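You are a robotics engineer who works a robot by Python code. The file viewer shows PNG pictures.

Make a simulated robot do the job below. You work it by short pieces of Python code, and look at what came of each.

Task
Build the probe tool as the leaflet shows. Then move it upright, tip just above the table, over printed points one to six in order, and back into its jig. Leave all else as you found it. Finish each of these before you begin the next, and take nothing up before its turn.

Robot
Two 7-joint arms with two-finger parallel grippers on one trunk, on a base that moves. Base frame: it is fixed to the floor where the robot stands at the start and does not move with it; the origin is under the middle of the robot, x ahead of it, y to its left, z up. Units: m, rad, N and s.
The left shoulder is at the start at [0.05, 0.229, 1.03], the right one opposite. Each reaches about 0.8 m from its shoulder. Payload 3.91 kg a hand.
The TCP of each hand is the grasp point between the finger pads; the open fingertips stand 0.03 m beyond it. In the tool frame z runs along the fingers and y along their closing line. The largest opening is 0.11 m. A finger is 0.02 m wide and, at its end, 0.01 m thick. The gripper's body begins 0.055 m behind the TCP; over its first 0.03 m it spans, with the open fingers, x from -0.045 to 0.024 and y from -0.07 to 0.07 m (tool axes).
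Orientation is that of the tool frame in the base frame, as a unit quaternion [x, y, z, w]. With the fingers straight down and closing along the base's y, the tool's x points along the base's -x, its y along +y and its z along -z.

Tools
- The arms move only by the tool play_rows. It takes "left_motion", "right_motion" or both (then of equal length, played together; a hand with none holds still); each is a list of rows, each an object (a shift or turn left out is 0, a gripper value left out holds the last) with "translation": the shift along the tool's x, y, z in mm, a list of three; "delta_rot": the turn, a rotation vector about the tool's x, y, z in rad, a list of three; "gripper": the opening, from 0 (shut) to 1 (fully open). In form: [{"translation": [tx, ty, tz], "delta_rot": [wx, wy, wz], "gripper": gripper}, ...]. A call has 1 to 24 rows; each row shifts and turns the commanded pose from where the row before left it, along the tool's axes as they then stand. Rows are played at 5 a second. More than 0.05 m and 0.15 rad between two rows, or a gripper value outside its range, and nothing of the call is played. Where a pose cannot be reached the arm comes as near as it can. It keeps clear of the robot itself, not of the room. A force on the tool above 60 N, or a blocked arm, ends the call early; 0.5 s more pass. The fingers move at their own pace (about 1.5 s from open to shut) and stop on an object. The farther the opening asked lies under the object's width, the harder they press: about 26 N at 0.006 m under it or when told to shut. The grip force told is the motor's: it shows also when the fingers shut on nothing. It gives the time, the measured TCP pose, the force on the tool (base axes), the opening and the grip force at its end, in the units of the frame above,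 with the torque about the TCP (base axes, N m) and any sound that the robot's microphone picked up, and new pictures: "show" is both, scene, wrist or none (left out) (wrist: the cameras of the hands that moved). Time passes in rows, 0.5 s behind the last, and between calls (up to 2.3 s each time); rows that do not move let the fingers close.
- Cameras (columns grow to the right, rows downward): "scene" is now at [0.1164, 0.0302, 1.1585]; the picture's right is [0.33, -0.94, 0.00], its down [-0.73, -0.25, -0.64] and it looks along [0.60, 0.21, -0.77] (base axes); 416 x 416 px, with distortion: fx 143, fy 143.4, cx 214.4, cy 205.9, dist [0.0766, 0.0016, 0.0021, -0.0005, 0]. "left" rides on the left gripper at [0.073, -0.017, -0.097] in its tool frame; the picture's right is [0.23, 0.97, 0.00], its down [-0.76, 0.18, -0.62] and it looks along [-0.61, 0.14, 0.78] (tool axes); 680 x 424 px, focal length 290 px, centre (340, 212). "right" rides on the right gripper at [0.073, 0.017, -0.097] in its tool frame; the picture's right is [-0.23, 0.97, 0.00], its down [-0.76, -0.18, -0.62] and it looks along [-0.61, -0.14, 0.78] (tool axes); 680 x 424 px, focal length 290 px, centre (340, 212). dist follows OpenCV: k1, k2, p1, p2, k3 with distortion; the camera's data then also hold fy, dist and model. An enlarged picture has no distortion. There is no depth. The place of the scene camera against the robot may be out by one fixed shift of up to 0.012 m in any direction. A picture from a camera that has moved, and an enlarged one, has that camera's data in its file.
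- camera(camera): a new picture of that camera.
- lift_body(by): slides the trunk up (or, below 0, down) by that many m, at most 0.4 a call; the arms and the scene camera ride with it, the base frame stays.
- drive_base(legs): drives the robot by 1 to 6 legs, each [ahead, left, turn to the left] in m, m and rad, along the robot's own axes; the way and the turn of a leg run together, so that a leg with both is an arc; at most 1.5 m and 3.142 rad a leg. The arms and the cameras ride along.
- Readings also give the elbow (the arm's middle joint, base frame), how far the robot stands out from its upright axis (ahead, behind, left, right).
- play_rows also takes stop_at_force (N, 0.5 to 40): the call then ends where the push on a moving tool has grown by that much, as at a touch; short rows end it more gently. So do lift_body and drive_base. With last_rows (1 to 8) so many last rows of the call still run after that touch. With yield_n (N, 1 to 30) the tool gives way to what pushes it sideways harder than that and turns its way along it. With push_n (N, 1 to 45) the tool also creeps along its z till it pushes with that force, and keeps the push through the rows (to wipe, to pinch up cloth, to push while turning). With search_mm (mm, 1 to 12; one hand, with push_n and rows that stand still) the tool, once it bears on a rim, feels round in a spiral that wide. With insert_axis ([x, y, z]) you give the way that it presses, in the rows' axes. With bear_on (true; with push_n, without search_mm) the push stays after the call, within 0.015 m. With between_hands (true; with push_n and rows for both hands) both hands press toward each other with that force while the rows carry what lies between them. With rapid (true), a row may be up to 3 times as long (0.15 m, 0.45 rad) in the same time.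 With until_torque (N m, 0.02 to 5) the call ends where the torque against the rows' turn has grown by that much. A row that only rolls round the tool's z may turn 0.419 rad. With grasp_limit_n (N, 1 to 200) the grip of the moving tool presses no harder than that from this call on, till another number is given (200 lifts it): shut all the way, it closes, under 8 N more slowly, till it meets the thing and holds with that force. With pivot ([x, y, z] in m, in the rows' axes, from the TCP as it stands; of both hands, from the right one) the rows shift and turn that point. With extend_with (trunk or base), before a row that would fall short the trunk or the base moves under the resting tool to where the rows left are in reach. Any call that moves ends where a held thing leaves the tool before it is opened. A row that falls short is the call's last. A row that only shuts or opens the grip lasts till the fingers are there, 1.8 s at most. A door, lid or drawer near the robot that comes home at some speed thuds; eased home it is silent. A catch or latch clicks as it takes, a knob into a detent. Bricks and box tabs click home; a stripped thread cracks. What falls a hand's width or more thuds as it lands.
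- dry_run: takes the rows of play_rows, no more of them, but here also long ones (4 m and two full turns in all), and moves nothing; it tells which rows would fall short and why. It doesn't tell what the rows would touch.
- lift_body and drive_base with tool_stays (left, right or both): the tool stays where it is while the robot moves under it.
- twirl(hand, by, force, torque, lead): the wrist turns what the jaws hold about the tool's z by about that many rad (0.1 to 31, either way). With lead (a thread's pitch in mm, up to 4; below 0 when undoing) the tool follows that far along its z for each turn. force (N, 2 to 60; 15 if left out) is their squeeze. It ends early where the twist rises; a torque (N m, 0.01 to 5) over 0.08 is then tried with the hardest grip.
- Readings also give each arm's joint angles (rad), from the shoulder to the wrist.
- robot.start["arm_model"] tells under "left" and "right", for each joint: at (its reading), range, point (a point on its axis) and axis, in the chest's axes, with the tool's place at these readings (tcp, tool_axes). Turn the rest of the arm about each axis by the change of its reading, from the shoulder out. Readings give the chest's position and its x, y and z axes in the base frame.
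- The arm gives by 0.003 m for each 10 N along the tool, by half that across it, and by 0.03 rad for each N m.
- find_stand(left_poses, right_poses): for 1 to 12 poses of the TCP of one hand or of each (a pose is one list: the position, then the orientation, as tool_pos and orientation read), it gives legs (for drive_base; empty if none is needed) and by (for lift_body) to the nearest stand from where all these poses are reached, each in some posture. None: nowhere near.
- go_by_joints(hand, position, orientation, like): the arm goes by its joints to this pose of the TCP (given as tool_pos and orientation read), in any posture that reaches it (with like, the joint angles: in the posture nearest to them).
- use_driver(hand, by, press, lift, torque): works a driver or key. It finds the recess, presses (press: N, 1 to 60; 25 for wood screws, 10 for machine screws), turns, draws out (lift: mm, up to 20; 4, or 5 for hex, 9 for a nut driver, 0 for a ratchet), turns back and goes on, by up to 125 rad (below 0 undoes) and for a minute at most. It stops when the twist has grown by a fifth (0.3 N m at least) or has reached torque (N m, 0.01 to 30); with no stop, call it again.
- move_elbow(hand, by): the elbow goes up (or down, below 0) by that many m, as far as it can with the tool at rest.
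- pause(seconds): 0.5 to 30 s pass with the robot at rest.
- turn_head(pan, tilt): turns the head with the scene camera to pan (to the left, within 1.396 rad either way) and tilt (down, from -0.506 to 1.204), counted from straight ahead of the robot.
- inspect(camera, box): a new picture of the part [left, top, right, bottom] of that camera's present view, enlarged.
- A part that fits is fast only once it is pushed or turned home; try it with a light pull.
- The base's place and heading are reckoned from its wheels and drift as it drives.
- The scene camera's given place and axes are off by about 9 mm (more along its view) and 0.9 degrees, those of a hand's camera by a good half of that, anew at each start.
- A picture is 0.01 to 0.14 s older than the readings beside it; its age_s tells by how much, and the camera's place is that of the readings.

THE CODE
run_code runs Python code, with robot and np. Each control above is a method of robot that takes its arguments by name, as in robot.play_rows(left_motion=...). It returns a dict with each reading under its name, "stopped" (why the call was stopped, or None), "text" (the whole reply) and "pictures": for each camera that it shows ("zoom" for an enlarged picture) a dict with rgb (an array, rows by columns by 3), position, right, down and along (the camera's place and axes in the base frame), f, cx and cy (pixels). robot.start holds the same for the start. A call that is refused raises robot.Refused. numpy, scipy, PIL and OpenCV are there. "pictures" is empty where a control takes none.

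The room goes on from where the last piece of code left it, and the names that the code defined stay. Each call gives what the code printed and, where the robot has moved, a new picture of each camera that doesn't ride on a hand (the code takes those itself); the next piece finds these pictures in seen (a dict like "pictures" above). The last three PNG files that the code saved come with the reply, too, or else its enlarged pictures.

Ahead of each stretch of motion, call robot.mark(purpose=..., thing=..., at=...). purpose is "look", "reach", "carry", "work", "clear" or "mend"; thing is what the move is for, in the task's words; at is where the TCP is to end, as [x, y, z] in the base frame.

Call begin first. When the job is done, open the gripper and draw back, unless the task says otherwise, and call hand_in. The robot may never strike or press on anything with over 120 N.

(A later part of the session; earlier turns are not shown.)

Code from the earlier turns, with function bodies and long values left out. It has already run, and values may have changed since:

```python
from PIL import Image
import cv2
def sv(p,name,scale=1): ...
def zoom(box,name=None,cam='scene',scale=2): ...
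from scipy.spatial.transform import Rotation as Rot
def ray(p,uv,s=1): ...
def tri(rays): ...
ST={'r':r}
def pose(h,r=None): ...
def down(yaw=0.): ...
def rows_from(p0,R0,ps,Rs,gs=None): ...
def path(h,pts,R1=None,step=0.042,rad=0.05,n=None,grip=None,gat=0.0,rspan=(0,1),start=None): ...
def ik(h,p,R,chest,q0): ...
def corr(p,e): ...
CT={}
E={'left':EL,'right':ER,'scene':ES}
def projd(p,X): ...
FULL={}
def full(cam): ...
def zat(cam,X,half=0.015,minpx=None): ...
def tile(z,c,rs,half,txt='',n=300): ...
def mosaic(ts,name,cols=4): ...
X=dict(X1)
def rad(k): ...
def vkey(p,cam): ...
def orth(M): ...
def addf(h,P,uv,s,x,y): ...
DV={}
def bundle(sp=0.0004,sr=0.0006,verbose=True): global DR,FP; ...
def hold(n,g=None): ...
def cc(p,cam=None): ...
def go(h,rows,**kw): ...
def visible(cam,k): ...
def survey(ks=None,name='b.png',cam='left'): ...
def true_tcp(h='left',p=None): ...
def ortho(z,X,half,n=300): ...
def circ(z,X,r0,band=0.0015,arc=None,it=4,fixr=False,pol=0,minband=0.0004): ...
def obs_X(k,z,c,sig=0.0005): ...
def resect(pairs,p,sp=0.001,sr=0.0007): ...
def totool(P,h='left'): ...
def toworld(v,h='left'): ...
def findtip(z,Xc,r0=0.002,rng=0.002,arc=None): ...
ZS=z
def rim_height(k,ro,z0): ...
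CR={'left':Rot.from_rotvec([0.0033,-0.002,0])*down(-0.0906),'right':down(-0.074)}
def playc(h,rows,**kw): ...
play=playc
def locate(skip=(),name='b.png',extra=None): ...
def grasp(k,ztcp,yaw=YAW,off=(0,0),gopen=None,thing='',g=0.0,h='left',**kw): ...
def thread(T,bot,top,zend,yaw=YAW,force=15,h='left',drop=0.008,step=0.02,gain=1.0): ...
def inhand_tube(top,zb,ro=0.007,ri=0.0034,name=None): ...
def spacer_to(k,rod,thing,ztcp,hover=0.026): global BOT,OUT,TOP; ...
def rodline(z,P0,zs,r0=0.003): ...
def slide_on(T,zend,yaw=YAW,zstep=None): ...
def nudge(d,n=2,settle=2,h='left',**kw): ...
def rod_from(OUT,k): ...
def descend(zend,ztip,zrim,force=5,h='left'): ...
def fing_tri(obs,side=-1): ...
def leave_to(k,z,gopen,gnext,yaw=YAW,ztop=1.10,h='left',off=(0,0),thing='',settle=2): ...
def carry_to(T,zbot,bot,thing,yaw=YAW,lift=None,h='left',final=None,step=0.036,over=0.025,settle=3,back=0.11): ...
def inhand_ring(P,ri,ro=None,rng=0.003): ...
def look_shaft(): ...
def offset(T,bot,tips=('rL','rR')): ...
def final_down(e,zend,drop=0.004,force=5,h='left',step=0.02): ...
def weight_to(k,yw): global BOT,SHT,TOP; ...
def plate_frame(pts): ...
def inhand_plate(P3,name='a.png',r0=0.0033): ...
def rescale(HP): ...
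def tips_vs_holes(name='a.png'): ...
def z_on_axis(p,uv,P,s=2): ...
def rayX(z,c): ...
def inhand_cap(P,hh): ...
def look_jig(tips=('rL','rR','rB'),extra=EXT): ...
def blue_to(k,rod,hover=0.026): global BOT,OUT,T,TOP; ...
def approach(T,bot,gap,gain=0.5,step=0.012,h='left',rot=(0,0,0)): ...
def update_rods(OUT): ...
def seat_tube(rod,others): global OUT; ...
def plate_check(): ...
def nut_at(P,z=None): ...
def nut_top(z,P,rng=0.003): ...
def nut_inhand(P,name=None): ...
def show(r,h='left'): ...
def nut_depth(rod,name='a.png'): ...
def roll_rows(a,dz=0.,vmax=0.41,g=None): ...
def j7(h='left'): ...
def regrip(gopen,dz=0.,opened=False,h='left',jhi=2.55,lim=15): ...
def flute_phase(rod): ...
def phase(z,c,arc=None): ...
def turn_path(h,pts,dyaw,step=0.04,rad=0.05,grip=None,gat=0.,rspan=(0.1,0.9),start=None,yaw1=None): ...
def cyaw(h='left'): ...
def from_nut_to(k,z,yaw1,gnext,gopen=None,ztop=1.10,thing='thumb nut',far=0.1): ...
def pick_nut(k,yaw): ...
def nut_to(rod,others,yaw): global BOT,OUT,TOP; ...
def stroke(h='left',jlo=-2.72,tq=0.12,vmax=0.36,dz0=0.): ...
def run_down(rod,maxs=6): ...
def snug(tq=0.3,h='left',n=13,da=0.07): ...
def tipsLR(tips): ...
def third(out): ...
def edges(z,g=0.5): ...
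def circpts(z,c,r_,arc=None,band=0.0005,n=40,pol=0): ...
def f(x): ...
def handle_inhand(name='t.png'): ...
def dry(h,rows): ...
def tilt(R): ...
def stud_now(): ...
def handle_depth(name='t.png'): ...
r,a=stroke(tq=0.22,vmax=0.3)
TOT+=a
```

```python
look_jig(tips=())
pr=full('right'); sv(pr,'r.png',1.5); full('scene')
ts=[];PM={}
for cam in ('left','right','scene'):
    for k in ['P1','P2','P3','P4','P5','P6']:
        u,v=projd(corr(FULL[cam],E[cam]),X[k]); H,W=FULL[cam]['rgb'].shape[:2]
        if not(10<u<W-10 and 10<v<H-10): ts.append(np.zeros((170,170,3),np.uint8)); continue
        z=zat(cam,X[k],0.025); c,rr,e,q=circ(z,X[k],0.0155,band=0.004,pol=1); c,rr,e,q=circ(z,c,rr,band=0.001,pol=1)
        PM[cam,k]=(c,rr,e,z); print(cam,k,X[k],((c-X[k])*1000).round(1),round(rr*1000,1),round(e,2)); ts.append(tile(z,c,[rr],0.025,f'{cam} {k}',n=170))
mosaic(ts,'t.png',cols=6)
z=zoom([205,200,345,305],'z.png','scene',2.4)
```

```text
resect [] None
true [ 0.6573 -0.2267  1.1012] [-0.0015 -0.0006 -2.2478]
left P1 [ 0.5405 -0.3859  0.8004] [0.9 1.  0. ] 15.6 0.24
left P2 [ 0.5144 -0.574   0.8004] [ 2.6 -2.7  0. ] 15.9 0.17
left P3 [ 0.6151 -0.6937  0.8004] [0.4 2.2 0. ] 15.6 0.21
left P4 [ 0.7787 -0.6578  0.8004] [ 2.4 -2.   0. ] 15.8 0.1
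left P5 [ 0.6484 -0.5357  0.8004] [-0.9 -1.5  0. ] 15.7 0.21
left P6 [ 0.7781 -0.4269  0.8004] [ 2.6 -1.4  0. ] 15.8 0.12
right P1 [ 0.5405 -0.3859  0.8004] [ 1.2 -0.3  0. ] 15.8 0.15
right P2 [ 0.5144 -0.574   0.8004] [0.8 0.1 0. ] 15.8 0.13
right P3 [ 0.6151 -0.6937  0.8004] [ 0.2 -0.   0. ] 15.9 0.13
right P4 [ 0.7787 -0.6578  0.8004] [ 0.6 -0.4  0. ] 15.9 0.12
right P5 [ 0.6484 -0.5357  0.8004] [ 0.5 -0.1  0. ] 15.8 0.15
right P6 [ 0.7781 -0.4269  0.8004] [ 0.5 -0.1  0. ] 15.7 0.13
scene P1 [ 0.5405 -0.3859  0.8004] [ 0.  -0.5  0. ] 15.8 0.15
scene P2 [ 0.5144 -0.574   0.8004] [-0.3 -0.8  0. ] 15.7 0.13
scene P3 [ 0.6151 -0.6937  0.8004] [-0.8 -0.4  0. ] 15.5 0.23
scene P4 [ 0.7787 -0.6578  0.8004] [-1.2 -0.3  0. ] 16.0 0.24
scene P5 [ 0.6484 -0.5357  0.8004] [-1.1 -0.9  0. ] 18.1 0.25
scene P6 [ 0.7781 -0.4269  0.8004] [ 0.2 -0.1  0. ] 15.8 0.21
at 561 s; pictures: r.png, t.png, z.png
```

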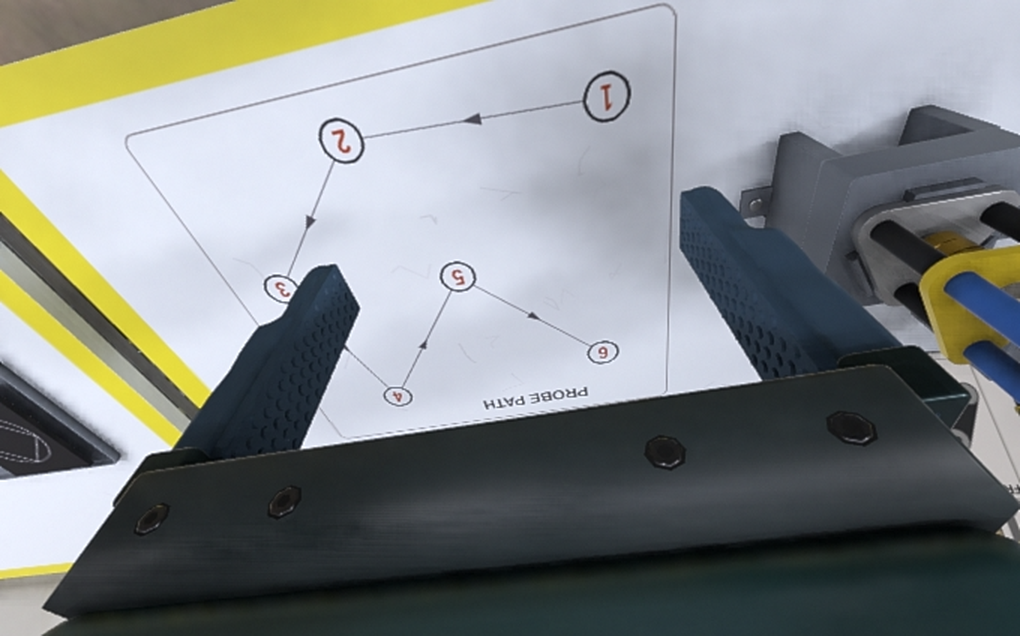

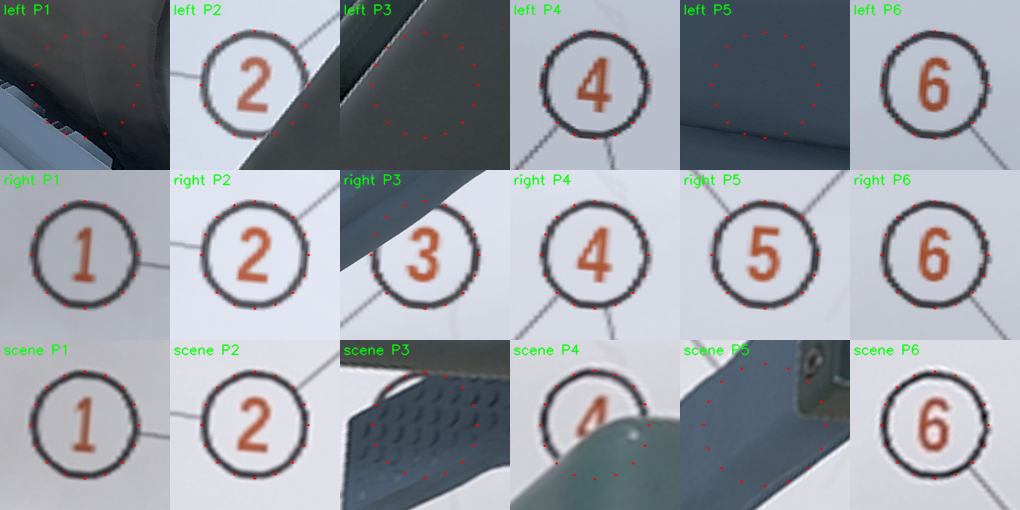

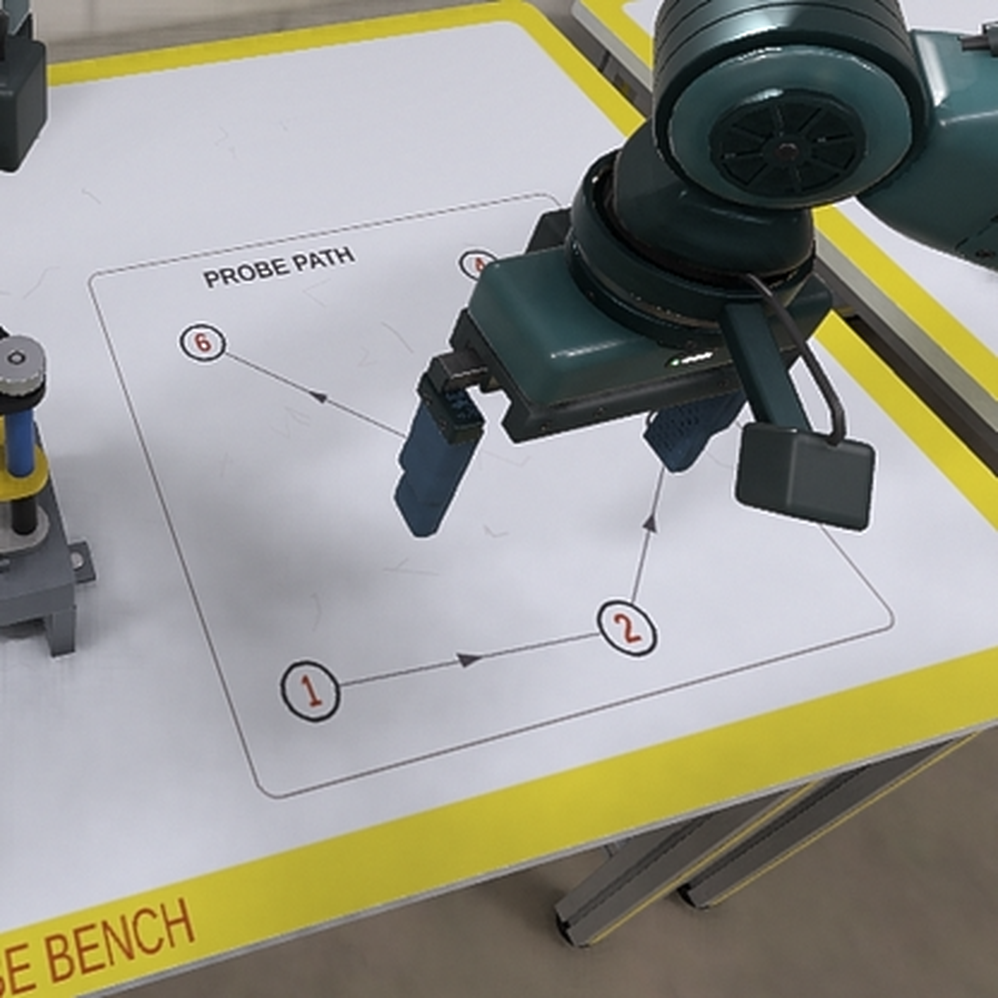

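```python
PP=[X[f'P{i}']+[0.0004,-0.0003,0] for i in range(1,7)]
J=np.array([0.6555,-0.2255,0.])
YR=0.1
p0,R0=pose('right')
def seq(ps,R1,h='right'):
    p0,R0=pose(h); return rows_from(p0,R0,[np.array(p,float) for p in ps],[R1]*len(ps),[None]*len(ps))
ps=[[0.56,-0.42,1.18]]+[[p[0],p[1],1.073] for p in PP]+[[PP[5][0],PP[5][1],1.18],[0.70,-0.38,1.18]]
print(robot.dry_run(right_motion=seq(ps,down(YR)))['text'])
ps=[[0.58,-0.40,1.17],J+[0,0,1.17],J+[0,0,1.08],J+[0,0,1.18],[0.58,-0.33,1.18],[0.54,-0.386,1.13],[0.54,-0.386,1.073]]
pl,Rl=pose('left')
lrows=rows_from(pl,Rl,[np.array([0.6,0.1,1.15])]*len(ps),[Rl]*len(ps),[None]*len(ps))
print(robot.dry_run(right_motion=seq(ps,down(YR)),left_motion=lrows)['text'])
r=ST['r']; chest=(np.array(r['chest position']),np.array(r['chest axes']).T); q=np.array(r['right_joint angles']); print(r['trunk travel left (down, up)'])
for p in ps+[[p[0],p[1],1.073] for p in PP]+[[PP[5][0],PP[5][1],1.18],J+[0,0,1.18]]:
    q,e=ik('right',np.array(p),down(YR),chest,q); print(np.round(p,3),q.round(2),round(e,4))
```

```text
every row is in reach
every row is in reach
[-0.487, 0.016]
[ 0.58 -0.4   1.17] [ 1.4   0.98 -1.03  2.14  1.71 -1.96  0.98] 0.0003
[ 0.656 -0.226  1.17 ] [ 1.51  0.36 -1.2   1.72  1.57 -1.93  1.18] 0.0001
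[ 0.656 -0.226  1.08 ] [ 1.36  0.4  -1.31  1.77  1.41 -1.78  1.15] 0.0
[ 0.656 -0.226  1.18 ] [ 1.53  0.36 -1.19  1.71  1.59 -1.94  1.18] 0.0
[ 0.58 -0.33  1.18] [ 1.48  0.76 -1.1   2.12  1.74 -1.96  1.2 ] 0.0
[ 0.54  -0.386  1.13 ] [ 1.34  1.05 -1.1   2.32  1.68 -1.85  1.09] 0.0001
[ 0.54  -0.386  1.073] [ 1.22  1.07 -1.19  2.34  1.5  -1.73  1.06] 0.0
[ 0.541 -0.386  1.073] [ 1.22  1.07 -1.19  2.34  1.5  -1.73  1.05] 0.0
[ 0.515 -0.574  1.073] [ 1.21  1.67 -1.24  2.17  1.58 -1.53  0.34] 0.0001
[ 0.615 -0.694  1.073] [ 1.28  1.39 -1.23  1.5   1.52 -1.61 -0.08] 0.0001
[ 0.779 -0.658  1.073] [ 1.47  0.77 -1.32  0.7   1.38 -1.63 -0.25] 0.0003
[ 0.649 -0.536  1.073] [ 1.37  1.19 -1.33  1.78  1.51 -1.64  0.41] 0.0002
[ 0.778 -0.427  1.073] [ 1.45  0.64 -1.38  1.27  1.44 -1.66  0.44] 0.0001
[ 0.778 -0.427  1.18 ] [ 1.63  0.6  -1.33  1.2   1.52 -1.85  0.42] 0.0
[ 0.656 -0.226  1.18 ] [ 1.63  0.39 -1.32  1.71  1.67 -1.84  1.17] 0.0001
at 561 s; pictures: scene
```

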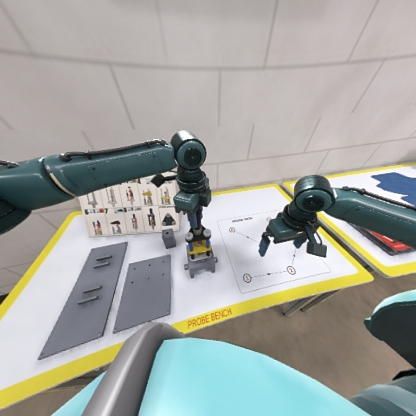

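```python
def park_pose(cam,az,tl):
    R=Rot.from_rotvec(-tl*np.array([-np.sin(az),np.cos(az),0]))*down(az-0.226)
    return np.array(cam)-R.apply(CT['left'][0]),R
pk,Rk=park_pose([0.57,0.11,1.07],-1.42,0.62); print(pk,Rk.apply([0,0,1]))
Rc=Rk.as_matrix()@CT['left'][1]; fake={'position':pk+Rk.apply(CT['left'][0]),'right':Rc[:,0],'down':Rc[:,1],'along':Rc[:,2],'f':290,'cx':340,'cy':212}
for P in PP+[J+[0,0,0.89],J+[0,0,0.99]]: print(np.round(P,3),projd(fake,P).round())
pl=pose('left')[0]; xl=CR['left'].apply([1,0,0])
Lrows=path('left',[pl+xl*0.012+[0,0,0.05],pl+[0,0.10,0.06],pk],Rk,step=0.035,rad=[0.025,0.06],grip=1.0,gat=0.15,rspan=(0.2,1),start=(pl,CR['left']))
CR['right']=down(-0.074); pr_=pose('right')[0]
tg=np.array([0.6555,-0.2255,1.083])
Rrows=path('right',[[0.56,-0.39,1.15],[tg[0],tg[1],1.175],tg],down(YR),step=0.028,rad=[0.08,0.03],grip=0.5,gat=0.1,rspan=(0.1,0.7),start=(pr_,CR['right']))
print(len(Lrows),len(Rrows))
Rall=hold(4)+Rrows+hold(1); Lall=hold(1,0.55)+Lrows; Lall+=hold(len(Rall)-len(Lall))
def trace(p,R,rows):
    o=[]
    for w in rows:
        p=p+R.apply(np.array(w.get('translation',[0,0,0]))/1000); R=R*Rot.from_rotvec(w.get('delta_rot',[0,0,0])); o.append(p)
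    return np.array(o)
a=trace(pl,CR['left'],Lall); b=trace(pr_,CR['right'],Rall)
print(np.c_[a,b,np.linalg.norm(a-b,axis=1)].round(3))
print(len(Rall),robot.dry_run(left_motion=Lall[:24],right_motion=Rall[:24])['text'])
```

```text
[ 0.5879 -0.0056  1.0347] [ 0.0873 -0.5744 -0.8139]
[ 0.541 -0.386  0.8  ] [284. 144.]
[ 0.515 -0.574  0.8  ] [275. 181.]
[ 0.615 -0.694  0.8  ] [313. 198.]
[ 0.779 -0.658  0.8  ] [371. 197.]
[ 0.649 -0.536  0.8  ] [331. 178.]
[ 0.778 -0.427  0.8  ] [398. 163.]
[ 0.656 -0.226  0.89 ] [365. 152.]
[ 0.656 -0.226  0.99 ] [367. 226.]
11 17
[[ 0.655 -0.225  1.101  0.526 -0.453  1.031  0.27 ]
 [ 0.657 -0.223  1.115  0.526 -0.453  1.031  0.277]
 [ 0.66  -0.215  1.141  0.526 -0.453  1.031  0.294]
 [ 0.66  -0.186  1.155  0.526 -0.453  1.031  0.323]
 [ 0.656 -0.152  1.156  0.529 -0.448  1.04   0.343]
 [ 0.648 -0.12   1.147  0.534 -0.439  1.058  0.35 ]
 [ 0.637 -0.094  1.128  0.54  -0.427  1.081  0.35 ]
 [ 0.625 -0.072  1.104  0.547 -0.414  1.102  0.351]
 [ 0.612 -0.05   1.081  0.556 -0.398  1.121  0.355]
 [ 0.6   -0.028  1.058  0.566 -0.38   1.137  0.362]
 [ 0.592 -0.013  1.042  0.578 -0.359  1.149  0.363]
 [ 0.588 -0.006  1.035  0.59  -0.338  1.157  0.354]
 [ 0.588 -0.006  1.035  0.603 -0.315  1.161  0.335]
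 [ 0.588 -0.006  1.035  0.616 -0.293  1.165  0.317]
 [ 0.588 -0.006  1.035  0.629 -0.27   1.168  0.299]
 [ 0.588 -0.006  1.035  0.643 -0.248  1.171  0.283]
 [ 0.588 -0.006  1.035  0.654 -0.228  1.161  0.265]
 [ 0.588 -0.006  1.035  0.656 -0.226  1.135  0.251]
 [ 0.588 -0.006  1.035  0.656 -0.226  1.109  0.242]
 [ 0.588 -0.006  1.035  0.656 -0.226  1.092  0.237]
 [ 0.588 -0.006  1.035  0.656 -0.226  1.083  0.235]
 [ 0.588 -0.006  1.035  0.656 -0.226  1.083  0.235]]
22 every row is in reach
at 561 s; pictures: scene
```

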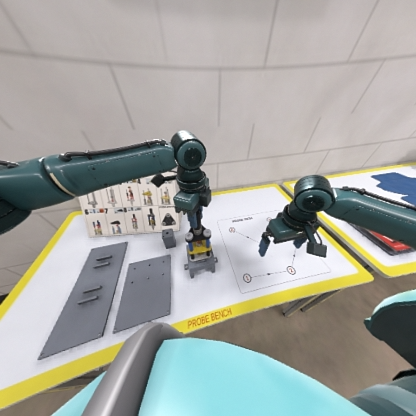

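```python
Lrows=path('left',[pl+xl*0.008+[0,0,0.06],pl+[0,0.10,0.065],pk],Rk,step=0.035,rad=[0.022,0.06],grip=1.0,gat=0.2,rspan=(0.22,1),start=(pl,CR['left']))
robot.mark(purpose='clear',thing='handle',at=pk.round(4).tolist())
r=play('left',hold(1,0.5)+Lrows)
p=full('left'); sv(p,'l.png',1.5); full('scene')
z=zoom([290,70,450,330],'z.png','left',1.6)
z=zoom([175,190,225,285],'z2.png','scene',2)
```

```text
t=564.5 left p=[ 0.5881 -0.0046  1.0327] rot=[-0.3866 -0.5777 -1.5852] err=[-1. -4.  3.] F=[-0.3, -0.1, -0.2] T=[0.0, 0.05, 0.03] w=0.1099 gf=0.0 q=[ 1.04  1.25 -1.31  2.31  1.51 -0.91 -0.61]
at 565 s; pictures: scene, l.png, z.png, z2.png
```

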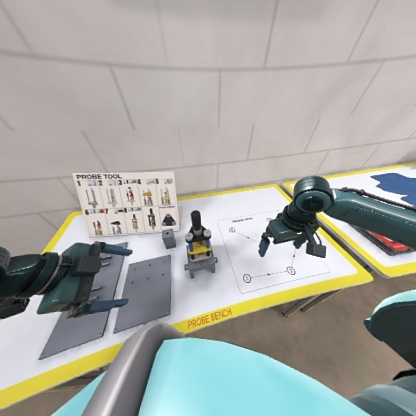

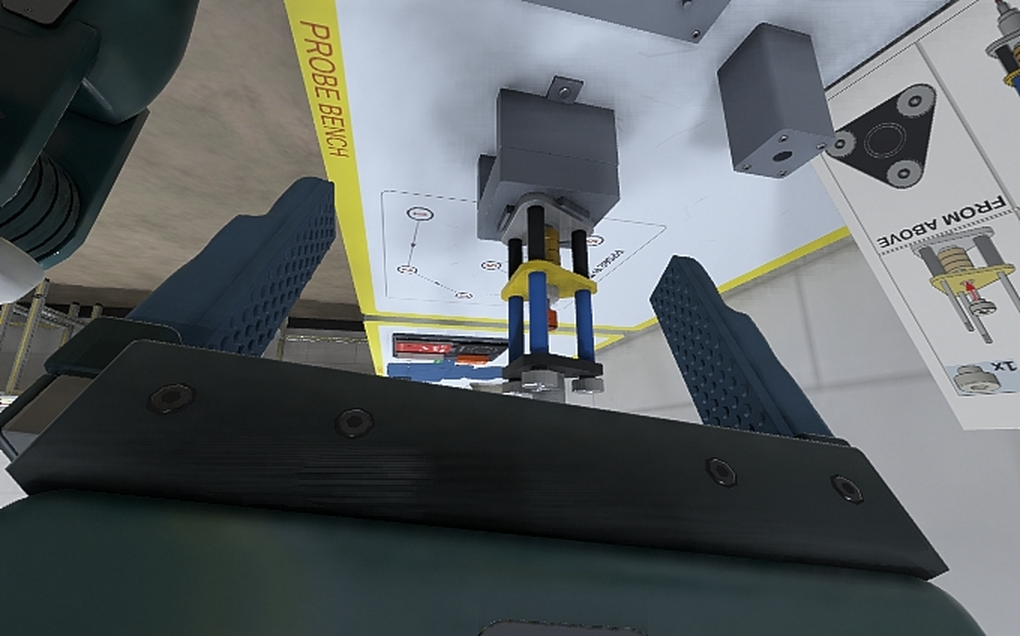

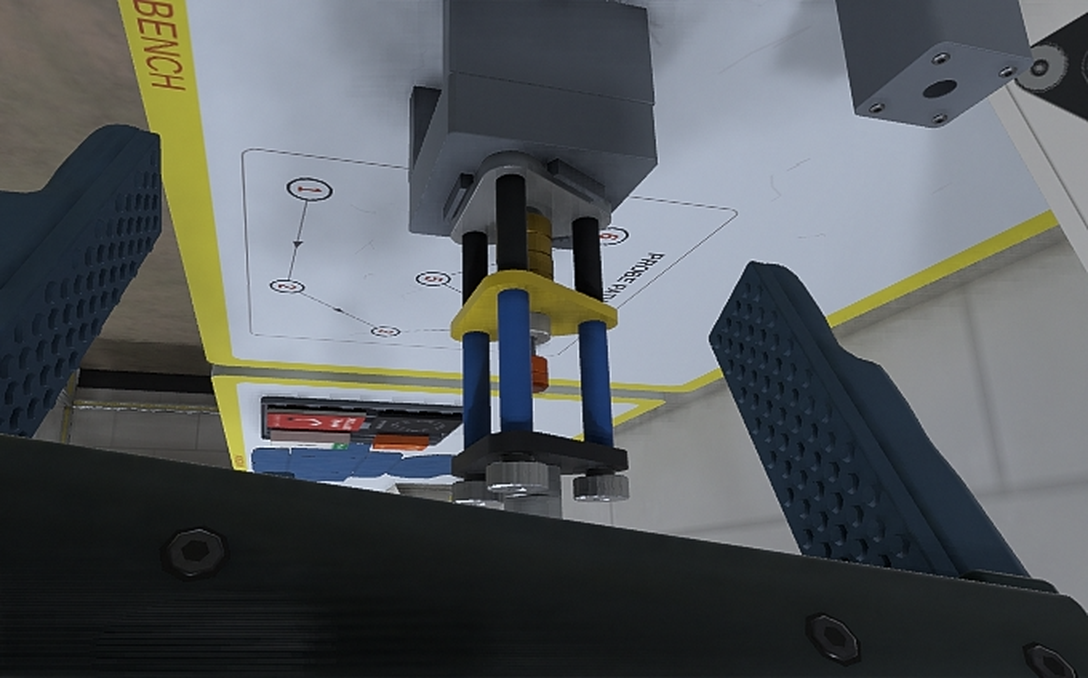

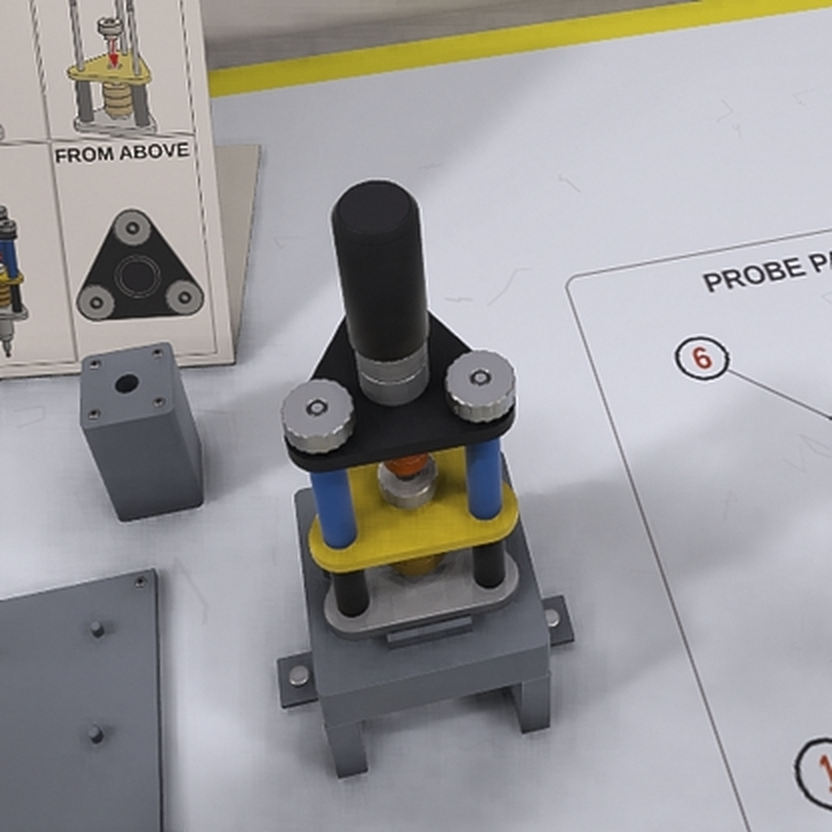

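```python
def flip(z,name,scale=1.5): sv(np.ascontiguousarray(z['rgb'][::-1,::-1]),name,scale)
z=zoom([325,222,412,276],None,'left'); flip(z,'a.png')
REF_L=zoom([320,115,415,175],None,'left'); REF_L['cam']='left'; flip(REF_L,'b.png')
REF_S=zoom([183,235,220,272],'c.png','scene',2)
```

```text
at 565 s; pictures: a.png, b.png, c.png
```

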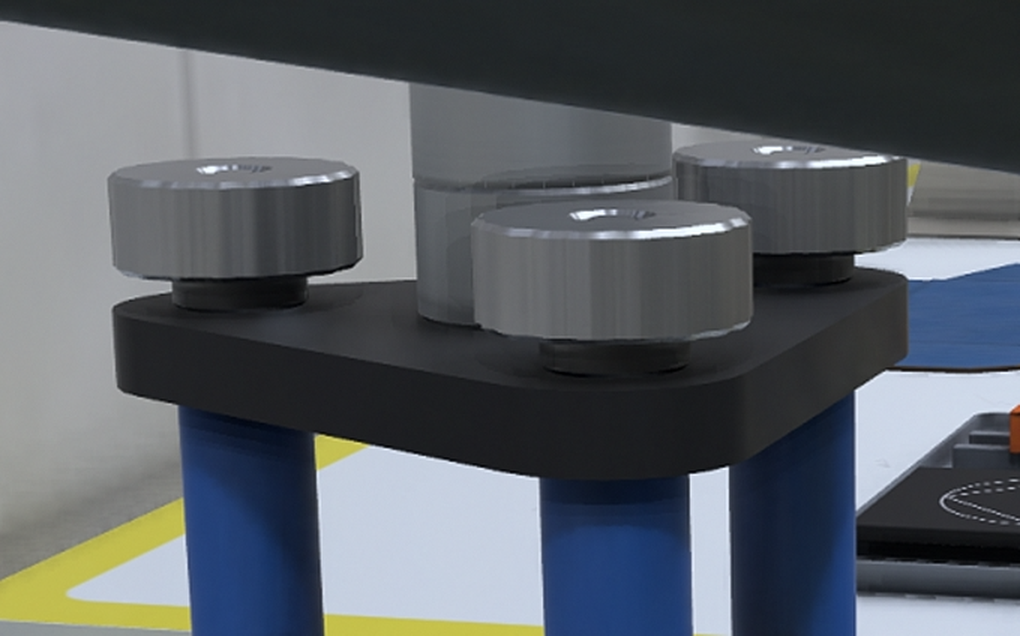

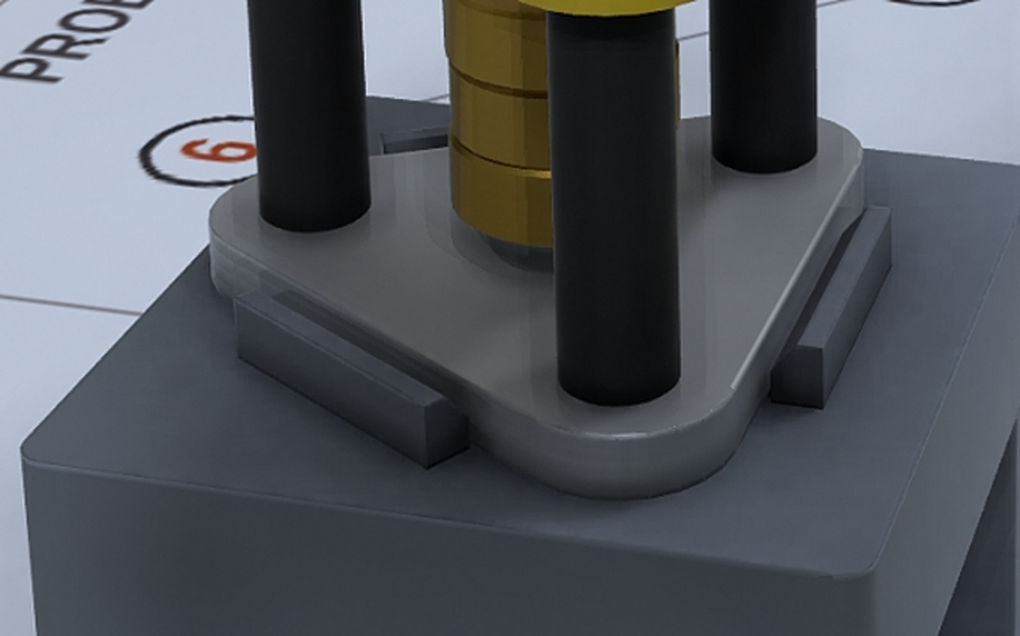

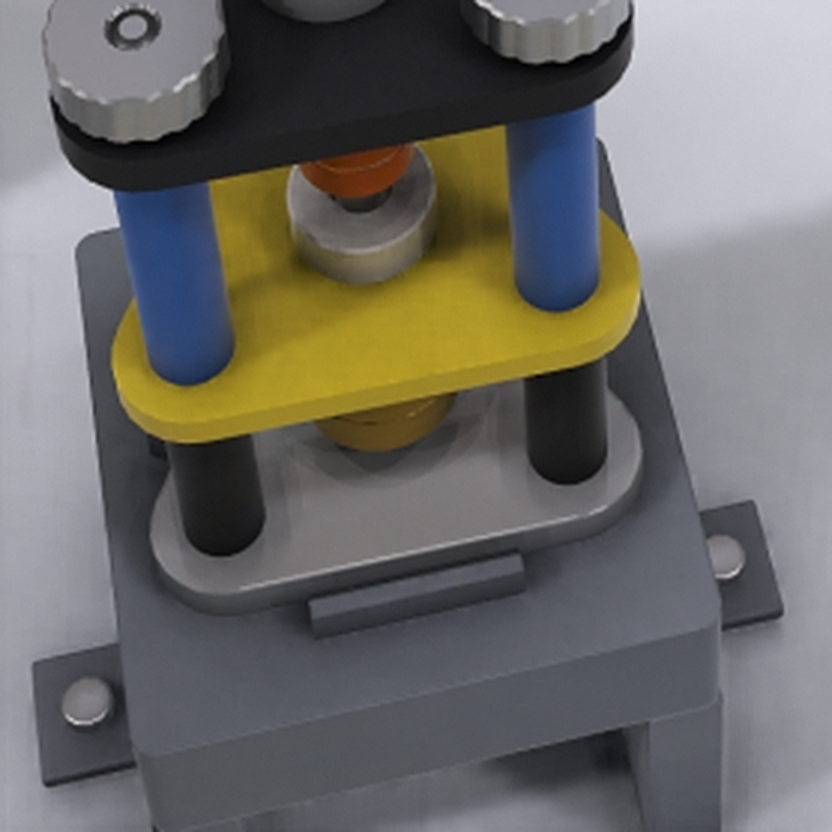

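```python
pr_=pose('right')[0]
Rrows=path('right',[[0.56,-0.39,1.15],[tg[0],tg[1],1.178],tg],down(YR),step=0.028,rad=[0.08,0.03],grip=0.48,gat=0.1,rspan=(0.1,0.7),start=(pr_,CR['right']))
robot.mark(purpose='reach',thing='probe tool',at=tg.round(4).tolist())
r=play('right',Rrows+hold(1))
p=full('right'); sv(p,'r.png',1.5); t,R=true_tcp('right'); print(t,tilt(R))
ts=[];got={}
for k in ('rL','rR'):
    z=zat('right',X[k],0.008); c,rr,e,q=findtip(z,X[k],0.002,rng=0.003); got[k]=c; print(k,c,q,(c-X[k])*1000); ts.append(tile(z,c,[rr],0.006,f'{k} q{q:.2f}',n=300))
a,b=got['rL'],got['rR']; print(np.linalg.norm(a-b)); c2=(a+b)/2+np.cross([0,0,1],b-a)/np.sqrt(12); print('axis',c2,totool(c2,'right')*1000)
P=np.array([c2[0],c2[1],1.1115]); z=zat('right',P,0.02); c,rr,e,q=circ(z,P,0.01176,band=0.002); print(c,rr,q,totool(c,'right')*1000); ts.append(tile(z,c,[rr],0.018,f'q{q:.2f}',n=300)); mosaic(ts,'t.png')
```

```text
t=568.3 right p=[ 0.6553 -0.225   1.0832] rot=[-0.004 -0.004  0.096] err=[-4. -4. -4.] F=[-0.2, 0.8, 0.4] T=[-0.02, -0.01, 0.0] w=0.0525 gf=0.0 q=[ 1.54  0.43 -1.5   1.77  1.55 -1.64  1.17]
[ 0.6548 -0.224   1.0839] [-0.0048  0.0009  0.    ]
rL [ 0.6418 -0.1934  1.0337] 1.0 [-0.7778  0.8844  0.    ]
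rR [ 0.6361 -0.2527  1.0336] 1.0 [0.223  0.0179 0.    ]
0.05955016142959124
axis [ 0.6561 -0.2247  1.0336] [-1.2805 -0.5522 50.2609]
[ 0.6577 -0.224   1.1115] 0.012296072393976305 0.5666666666666667 [ -2.7847  -0.4307 -27.6195]
at 568 s; pictures: scene, r.png, t.png
```

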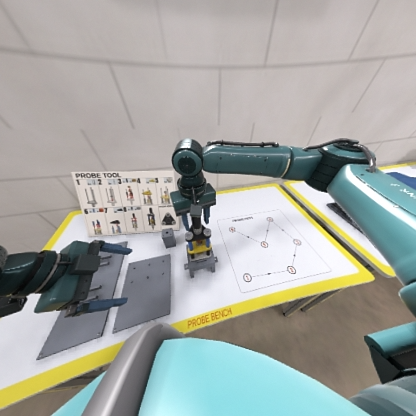

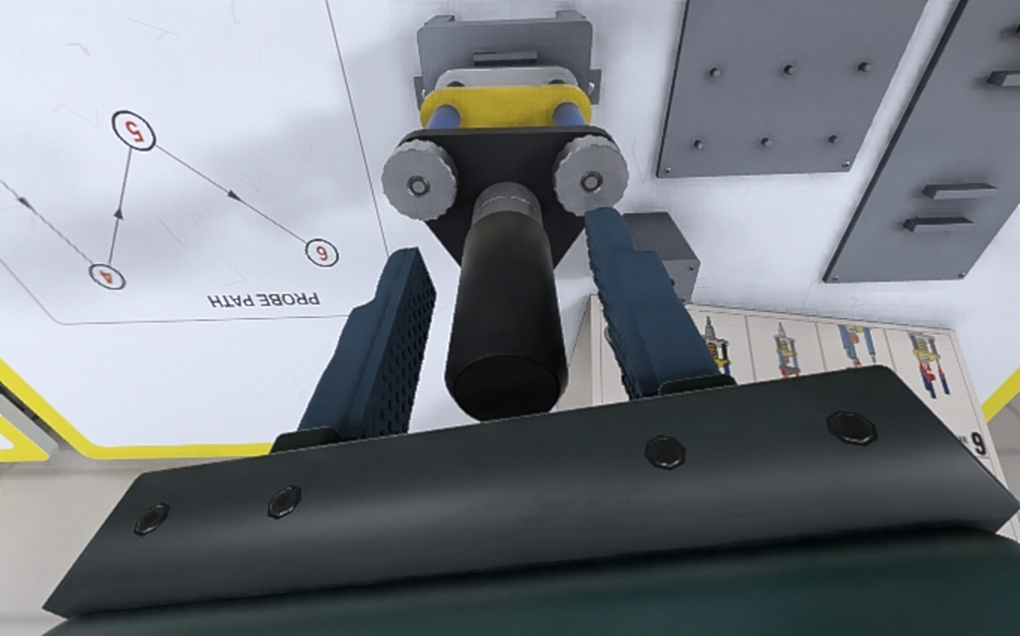

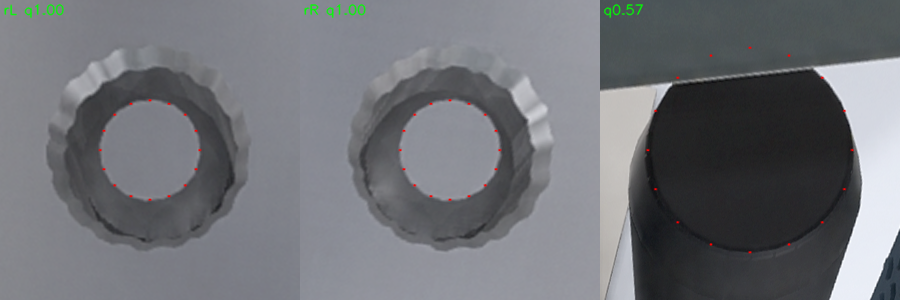

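```python
r=play('right',hold(1,0.0)); GR=pose('right'); GRr=r; print(r['right_mean force'],r['chest position'])
def tool_inhand(name='t.png'):
    full('right'); ts=[];got={}; t,R=true_tcp('right'); o=cc(FULL['right'],'right')['position']
    for k,v in INH.items():
        P=t+R.apply(v); z=zat('right',P,0.008); c,rr,e,q=findtip(z,P,0.002,rng=0.003); got[k]=c; ts.append(tile(z,c,[rr],0.006,f'{k} q{q:.2f}',n=300))
    s_=0.0589/np.linalg.norm(got['rL']-got['rR']); g={k:totool(o+(c-o)*s_,'right') for k,c in got.items()}
    a,b=g['rL'],g['rR']; ax=(a+b)/2-np.cross([0,0,1],b-a)/np.sqrt(12)
    print('in hand: axis',(ax*1000).round(2),'yaw',round(np.arctan2((a-b)[0],(a-b)[1]),4),'| hand',t,tilt(R)); 
    if name: mosaic(ts,name)
    return ax,g
INH={k:totool(got[k],'right') for k in got}
AX0,G0=tool_inhand()
full('left'); REF_L2=zoom([320,115,415,175],None,'left'); flip(REF_L2,'b.png')
```

```text
t=569.5 right p=[ 0.6552 -0.225   1.0832] rot=[-0.002 -0.002  0.096] err=[-2. -2. -4.] F=[0.1, 0.1, 0.6] T=[-0.01, -0.02, -0.01] w=0.0282 gf=26.6 q=[ 1.54  0.43 -1.5   1.77  1.55 -1.64  1.17]
[-0.08, 0.13, 0.3] [0.2326, -0.141, 1.2625]
in hand: axis [-0.47 -0.49 48.66] yaw -0.1906 | hand [ 0.6548 -0.2239  1.0839] [-0.0039  0.0006  0.    ]
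at 570 s; pictures: scene, t.png, b.png
```

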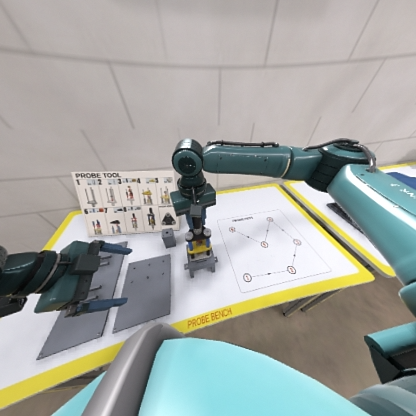

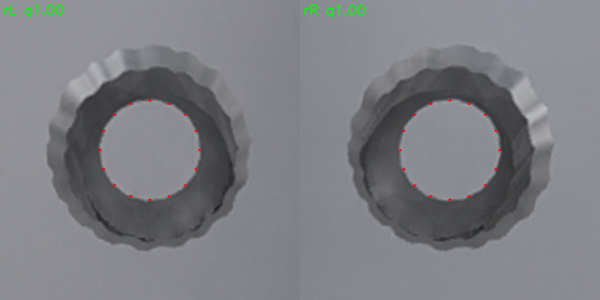

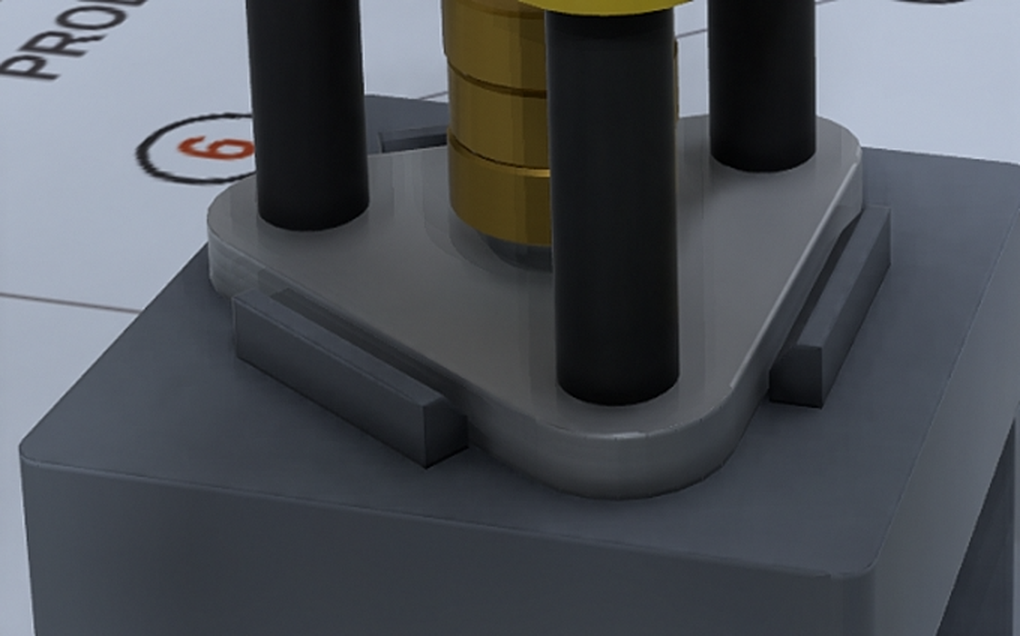

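```python
p0=pose('right')[0]
robot.mark(purpose='carry',thing='probe tool',at=(p0+[0,0,0.1]).round(4).tolist())
rows=path('right',[p0+[0,0,0.10]],CR['right'],step=0.014,start=(p0,CR['right']))+hold(1)
r=play('right',rows); print(r['right_mean force'],r['chest position'])
AX,G=tool_inhand(None)
full('left'); full('scene'); TIP0=pose('right')[0]+[0,0,-0.271]
ZL=zoom([320,120,415,230],None,'left'); ZL['cam']='left'; flip(ZL,'a.png')
ZS=zoom([180,222,220,270],'c.png','scene',2); ZS['cam']='scene'
```

```text
t=571.7 right p=[ 0.6554 -0.2253  1.1823] rot=[-0.004  0.     0.1  ] err=[-4. -0.  0.] F=[0.0, 0.1, -8.6] T=[0.02, 0.0, 0.03] w=0.0282 gf=26.2 q=[ 1.69  0.4  -1.38  1.71  1.72 -1.8   1.17]
Traceback (most recent call last):
  File "code145", line 4, in <module>
    r=play('right',rows); print(r['right_mean force'],r['chest position'])
                                ~^^^^^^^^^^^^^^^^^^^^
KeyError: 'right_mean force'
at 572 s; pictures: scene
```

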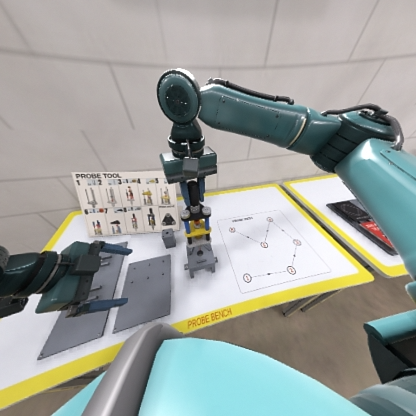

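```python
AX,G=tool_inhand(None)
full('left'); full('scene'); TIP0=pose('right')[0]+[0,0,-0.271]
ZL=zoom([320,120,415,230],None,'left'); ZL['cam']='left'; flip(ZL,'a.png')
ZS=zoom([180,222,220,270],'c.png','scene',2); ZS['cam']='scene'; print(r['chest position'])
```

```text
in hand: axis [-0.47 -0.5  48.69] yaw -0.1907 | hand [ 0.6567 -0.2251  1.1837] [-0.0031  0.0011  0.    ]
[0.2329, -0.1418, 1.2646]
at 572 s; pictures: a.png, c.png
```

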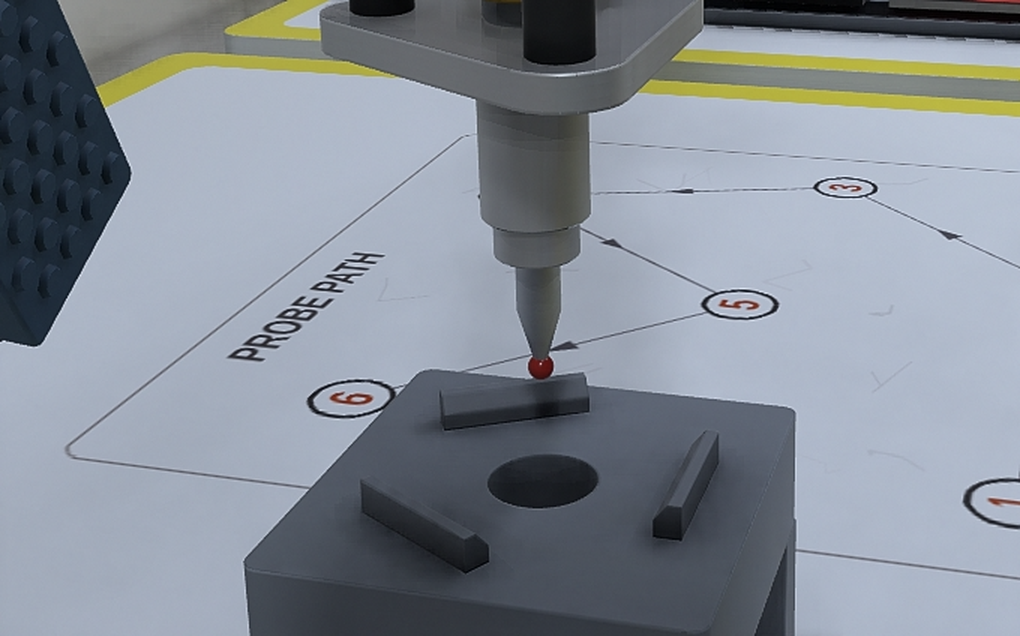

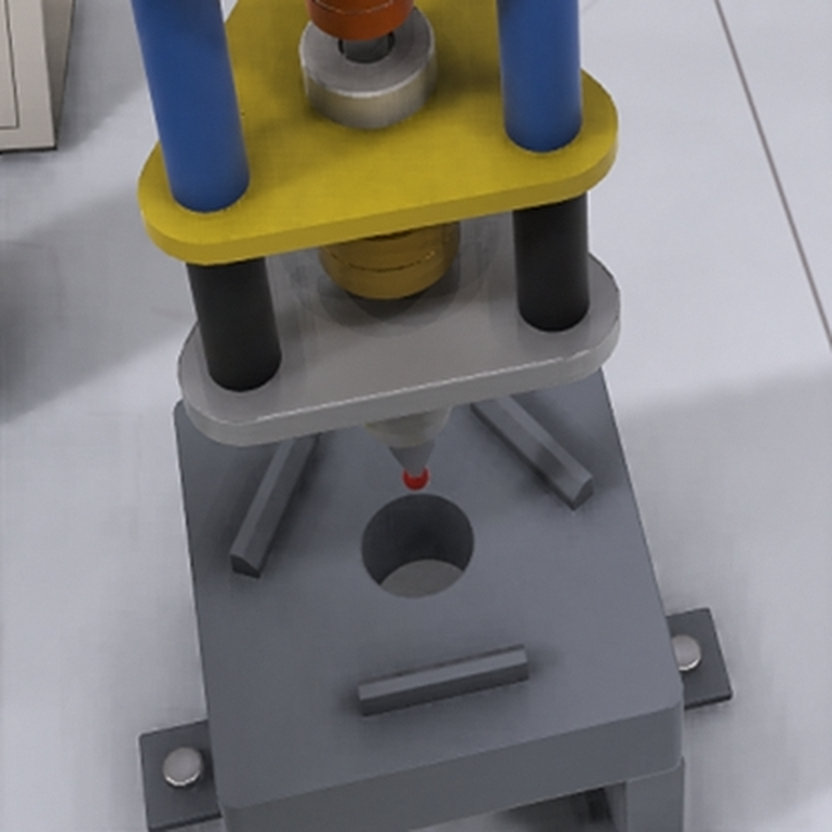

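```python
for i in range(6): X[f'P{i+1}']=np.array(PP[i])
print(X['hole'])
def tie(cam,ks=('P1','P2','P3','P4','P5','P6'),ts=None):
    full(cam); pairs=[]; DV.pop(vkey(FULL[cam],cam),None); used=[]
    for k in ks:
        u,v=projd(corr(FULL[cam],E[cam]),X[k]); H,W=FULL[cam]['rgb'].shape[:2]
        if not(10<u<W-10 and 10<v<H-10): continue
        z=zat(cam,X[k],0.025); c,rr,e,q=circ(z,X[k],0.0148,band=0.005,pol=0); 
        # ring template refinement
        n=121; half=0.03; im=ortho(z,X[k],half,n).astype(np.float32); g=im.max(2); g=g/np.median(g)
        yy,xx=np.mgrid[-36:37,-36:37]*0.0005; rr_=np.hypot(xx,yy); tp=(1-np.exp(-((rr_-0.0148)/0.0012)**2)).astype(np.float32); mk=((rr_>0.0105)&(rr_<0.018)).astype(np.float32)
        S=cv2.matchTemplate(g,tp,cv2.TM_CCOEFF_NORMED,mask=mk); S=np.nan_to_num(S); i,j=np.unravel_index(S.argmax(),S.shape)
        if not(0<i<S.shape[0]-1 and 0<j<S.shape[1]-1): continue
        di=0.5*(S[i-1,j]-S[i+1,j])/(S[i-1,j]-2*S[i,j]+S[i+1,j]); dj=0.5*(S[i,j-1]-S[i,j+1])/(S[i,j-1]-2*S[i,j]+S[i,j+1])
        c=X[k]+[-(i+di-24)*0.0005,-(j+dj-24)*0.0005,0]
        if ts is not None: ts.append(tile(z,c,[0.0148],0.025,f'{cam} {k} {S.max():.2f}',n=170))
        if S.max()>0.7: pairs.append((X[k],c,0.0008)); used.append((k,((c-X[k])[:2]*1000).round(1).tolist()))
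    print(cam,used,resect(pairs,FULL[cam],sp=0.0015,sr=0.002) if pairs else None)
def ruby(cam,P,ts=None):
    z=zat(cam,P,0.02); im=z['rgb'].astype(float); red=(im[...,0]-np.maximum(im[...,1],im[...,2]))/(im.sum(2)+30)
    p=cc(z); u0=projd(p,P); dist=np.linalg.norm(P-p['position']); rp=0.003/dist*p['f']
    m=(red>0.2).astype(np.uint8); yy,xx=np.mgrid[:m.shape[0],:m.shape[1]]; m[np.hypot(xx-u0[0],yy-u0[1])>rp*3.5]=0
    n,lab,stt,cen=cv2.connectedComponentsWithStats(m)
    if n<2: print(cam,'no ruby'); out=None
    else:
        k=1+stt[1:,4].argmax(); pts=np.argwhere(lab==k)[:,::-1].astype(np.float32); (u,v),r_=cv2.minEnclosingCircle(pts); out=ray(p,(u,v)); print(cam,'ruby r mm',round((r_+0.5)/p['f']*dist*1000,2))
    if ts is not None:
        a=z['rgb'].copy()
        if out is not None: cv2.circle(a,(int(round(u)),int(round(v))),int(r_+3),(0,255,0),1)
        if cam=='left': a=a[::-1,::-1]
        ts.append(cv2.resize(np.ascontiguousarray(a),(int(a.shape[1]*416/a.shape[0]),416)))
    return out
ts=[]; tie('left',ts=ts); tie('scene',ts=ts); mosaic(ts,'t.png',cols=6)
t2=[]; rs=[ruby(c,TIP0+[0,0,0.003],t2) for c in ('left','scene')]; Image.fromarray(np.hstack(t2)).save('u.png')
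B,res=tri(rs); print(B,res,'rel. reading',B-pose('right')[0])
for cam in ('left','scene'):
    z=zat(cam,[0.6555,-0.2255,0.885],0.02); print(cam,circ(z,[0.6555,-0.2255,0.885],0.012,band=0.003))
```

```text
[ 0.6551 -0.2256  0.893 ]
left [('P1', [-0.1, 2.9]), ('P2', [-0.4, 3.7]), ('P3', [-1.8, 5.1]), ('P5', [-1.4, 3.8]), ('P6', [-2.0, 3.8])] (array([-0.69, -0.8 ,  1.19, -0.24, -0.16,  1.05]), np.float64(0.9))
scene [('P1', [-0.4, -0.2]), ('P2', [-0.4, -0.4]), ('P3', [-1.2, 0.1]), ('P4', [-1.0, 0.1]), ('P5', [-0.6, -0.2]), ('P6', [-0.2, 0.2])] (array([-0.28, -0.52,  0.52,  0.08,  0.14, -0.26]), np.float64(0.8))
left ruby r mm 2.85
scene ruby r mm 2.75
[ 0.6554 -0.2267  0.9126] [0.12841303433479825, 0.1284130343349521] rel. reading [-0.     -0.0014 -0.2697]
left (array([ 0.6555, -0.2258,  0.885 ]), np.float64(0.01245820274280373), 0.06938211142028683, 0.8333333333333334)
scene (array([ 0.6552, -0.2253,  0.885 ]), np.float64(0.012394707985453973), 0.16600658732801155, 0.43333333333333335)
at 572 s; pictures: t.png, u.png
```

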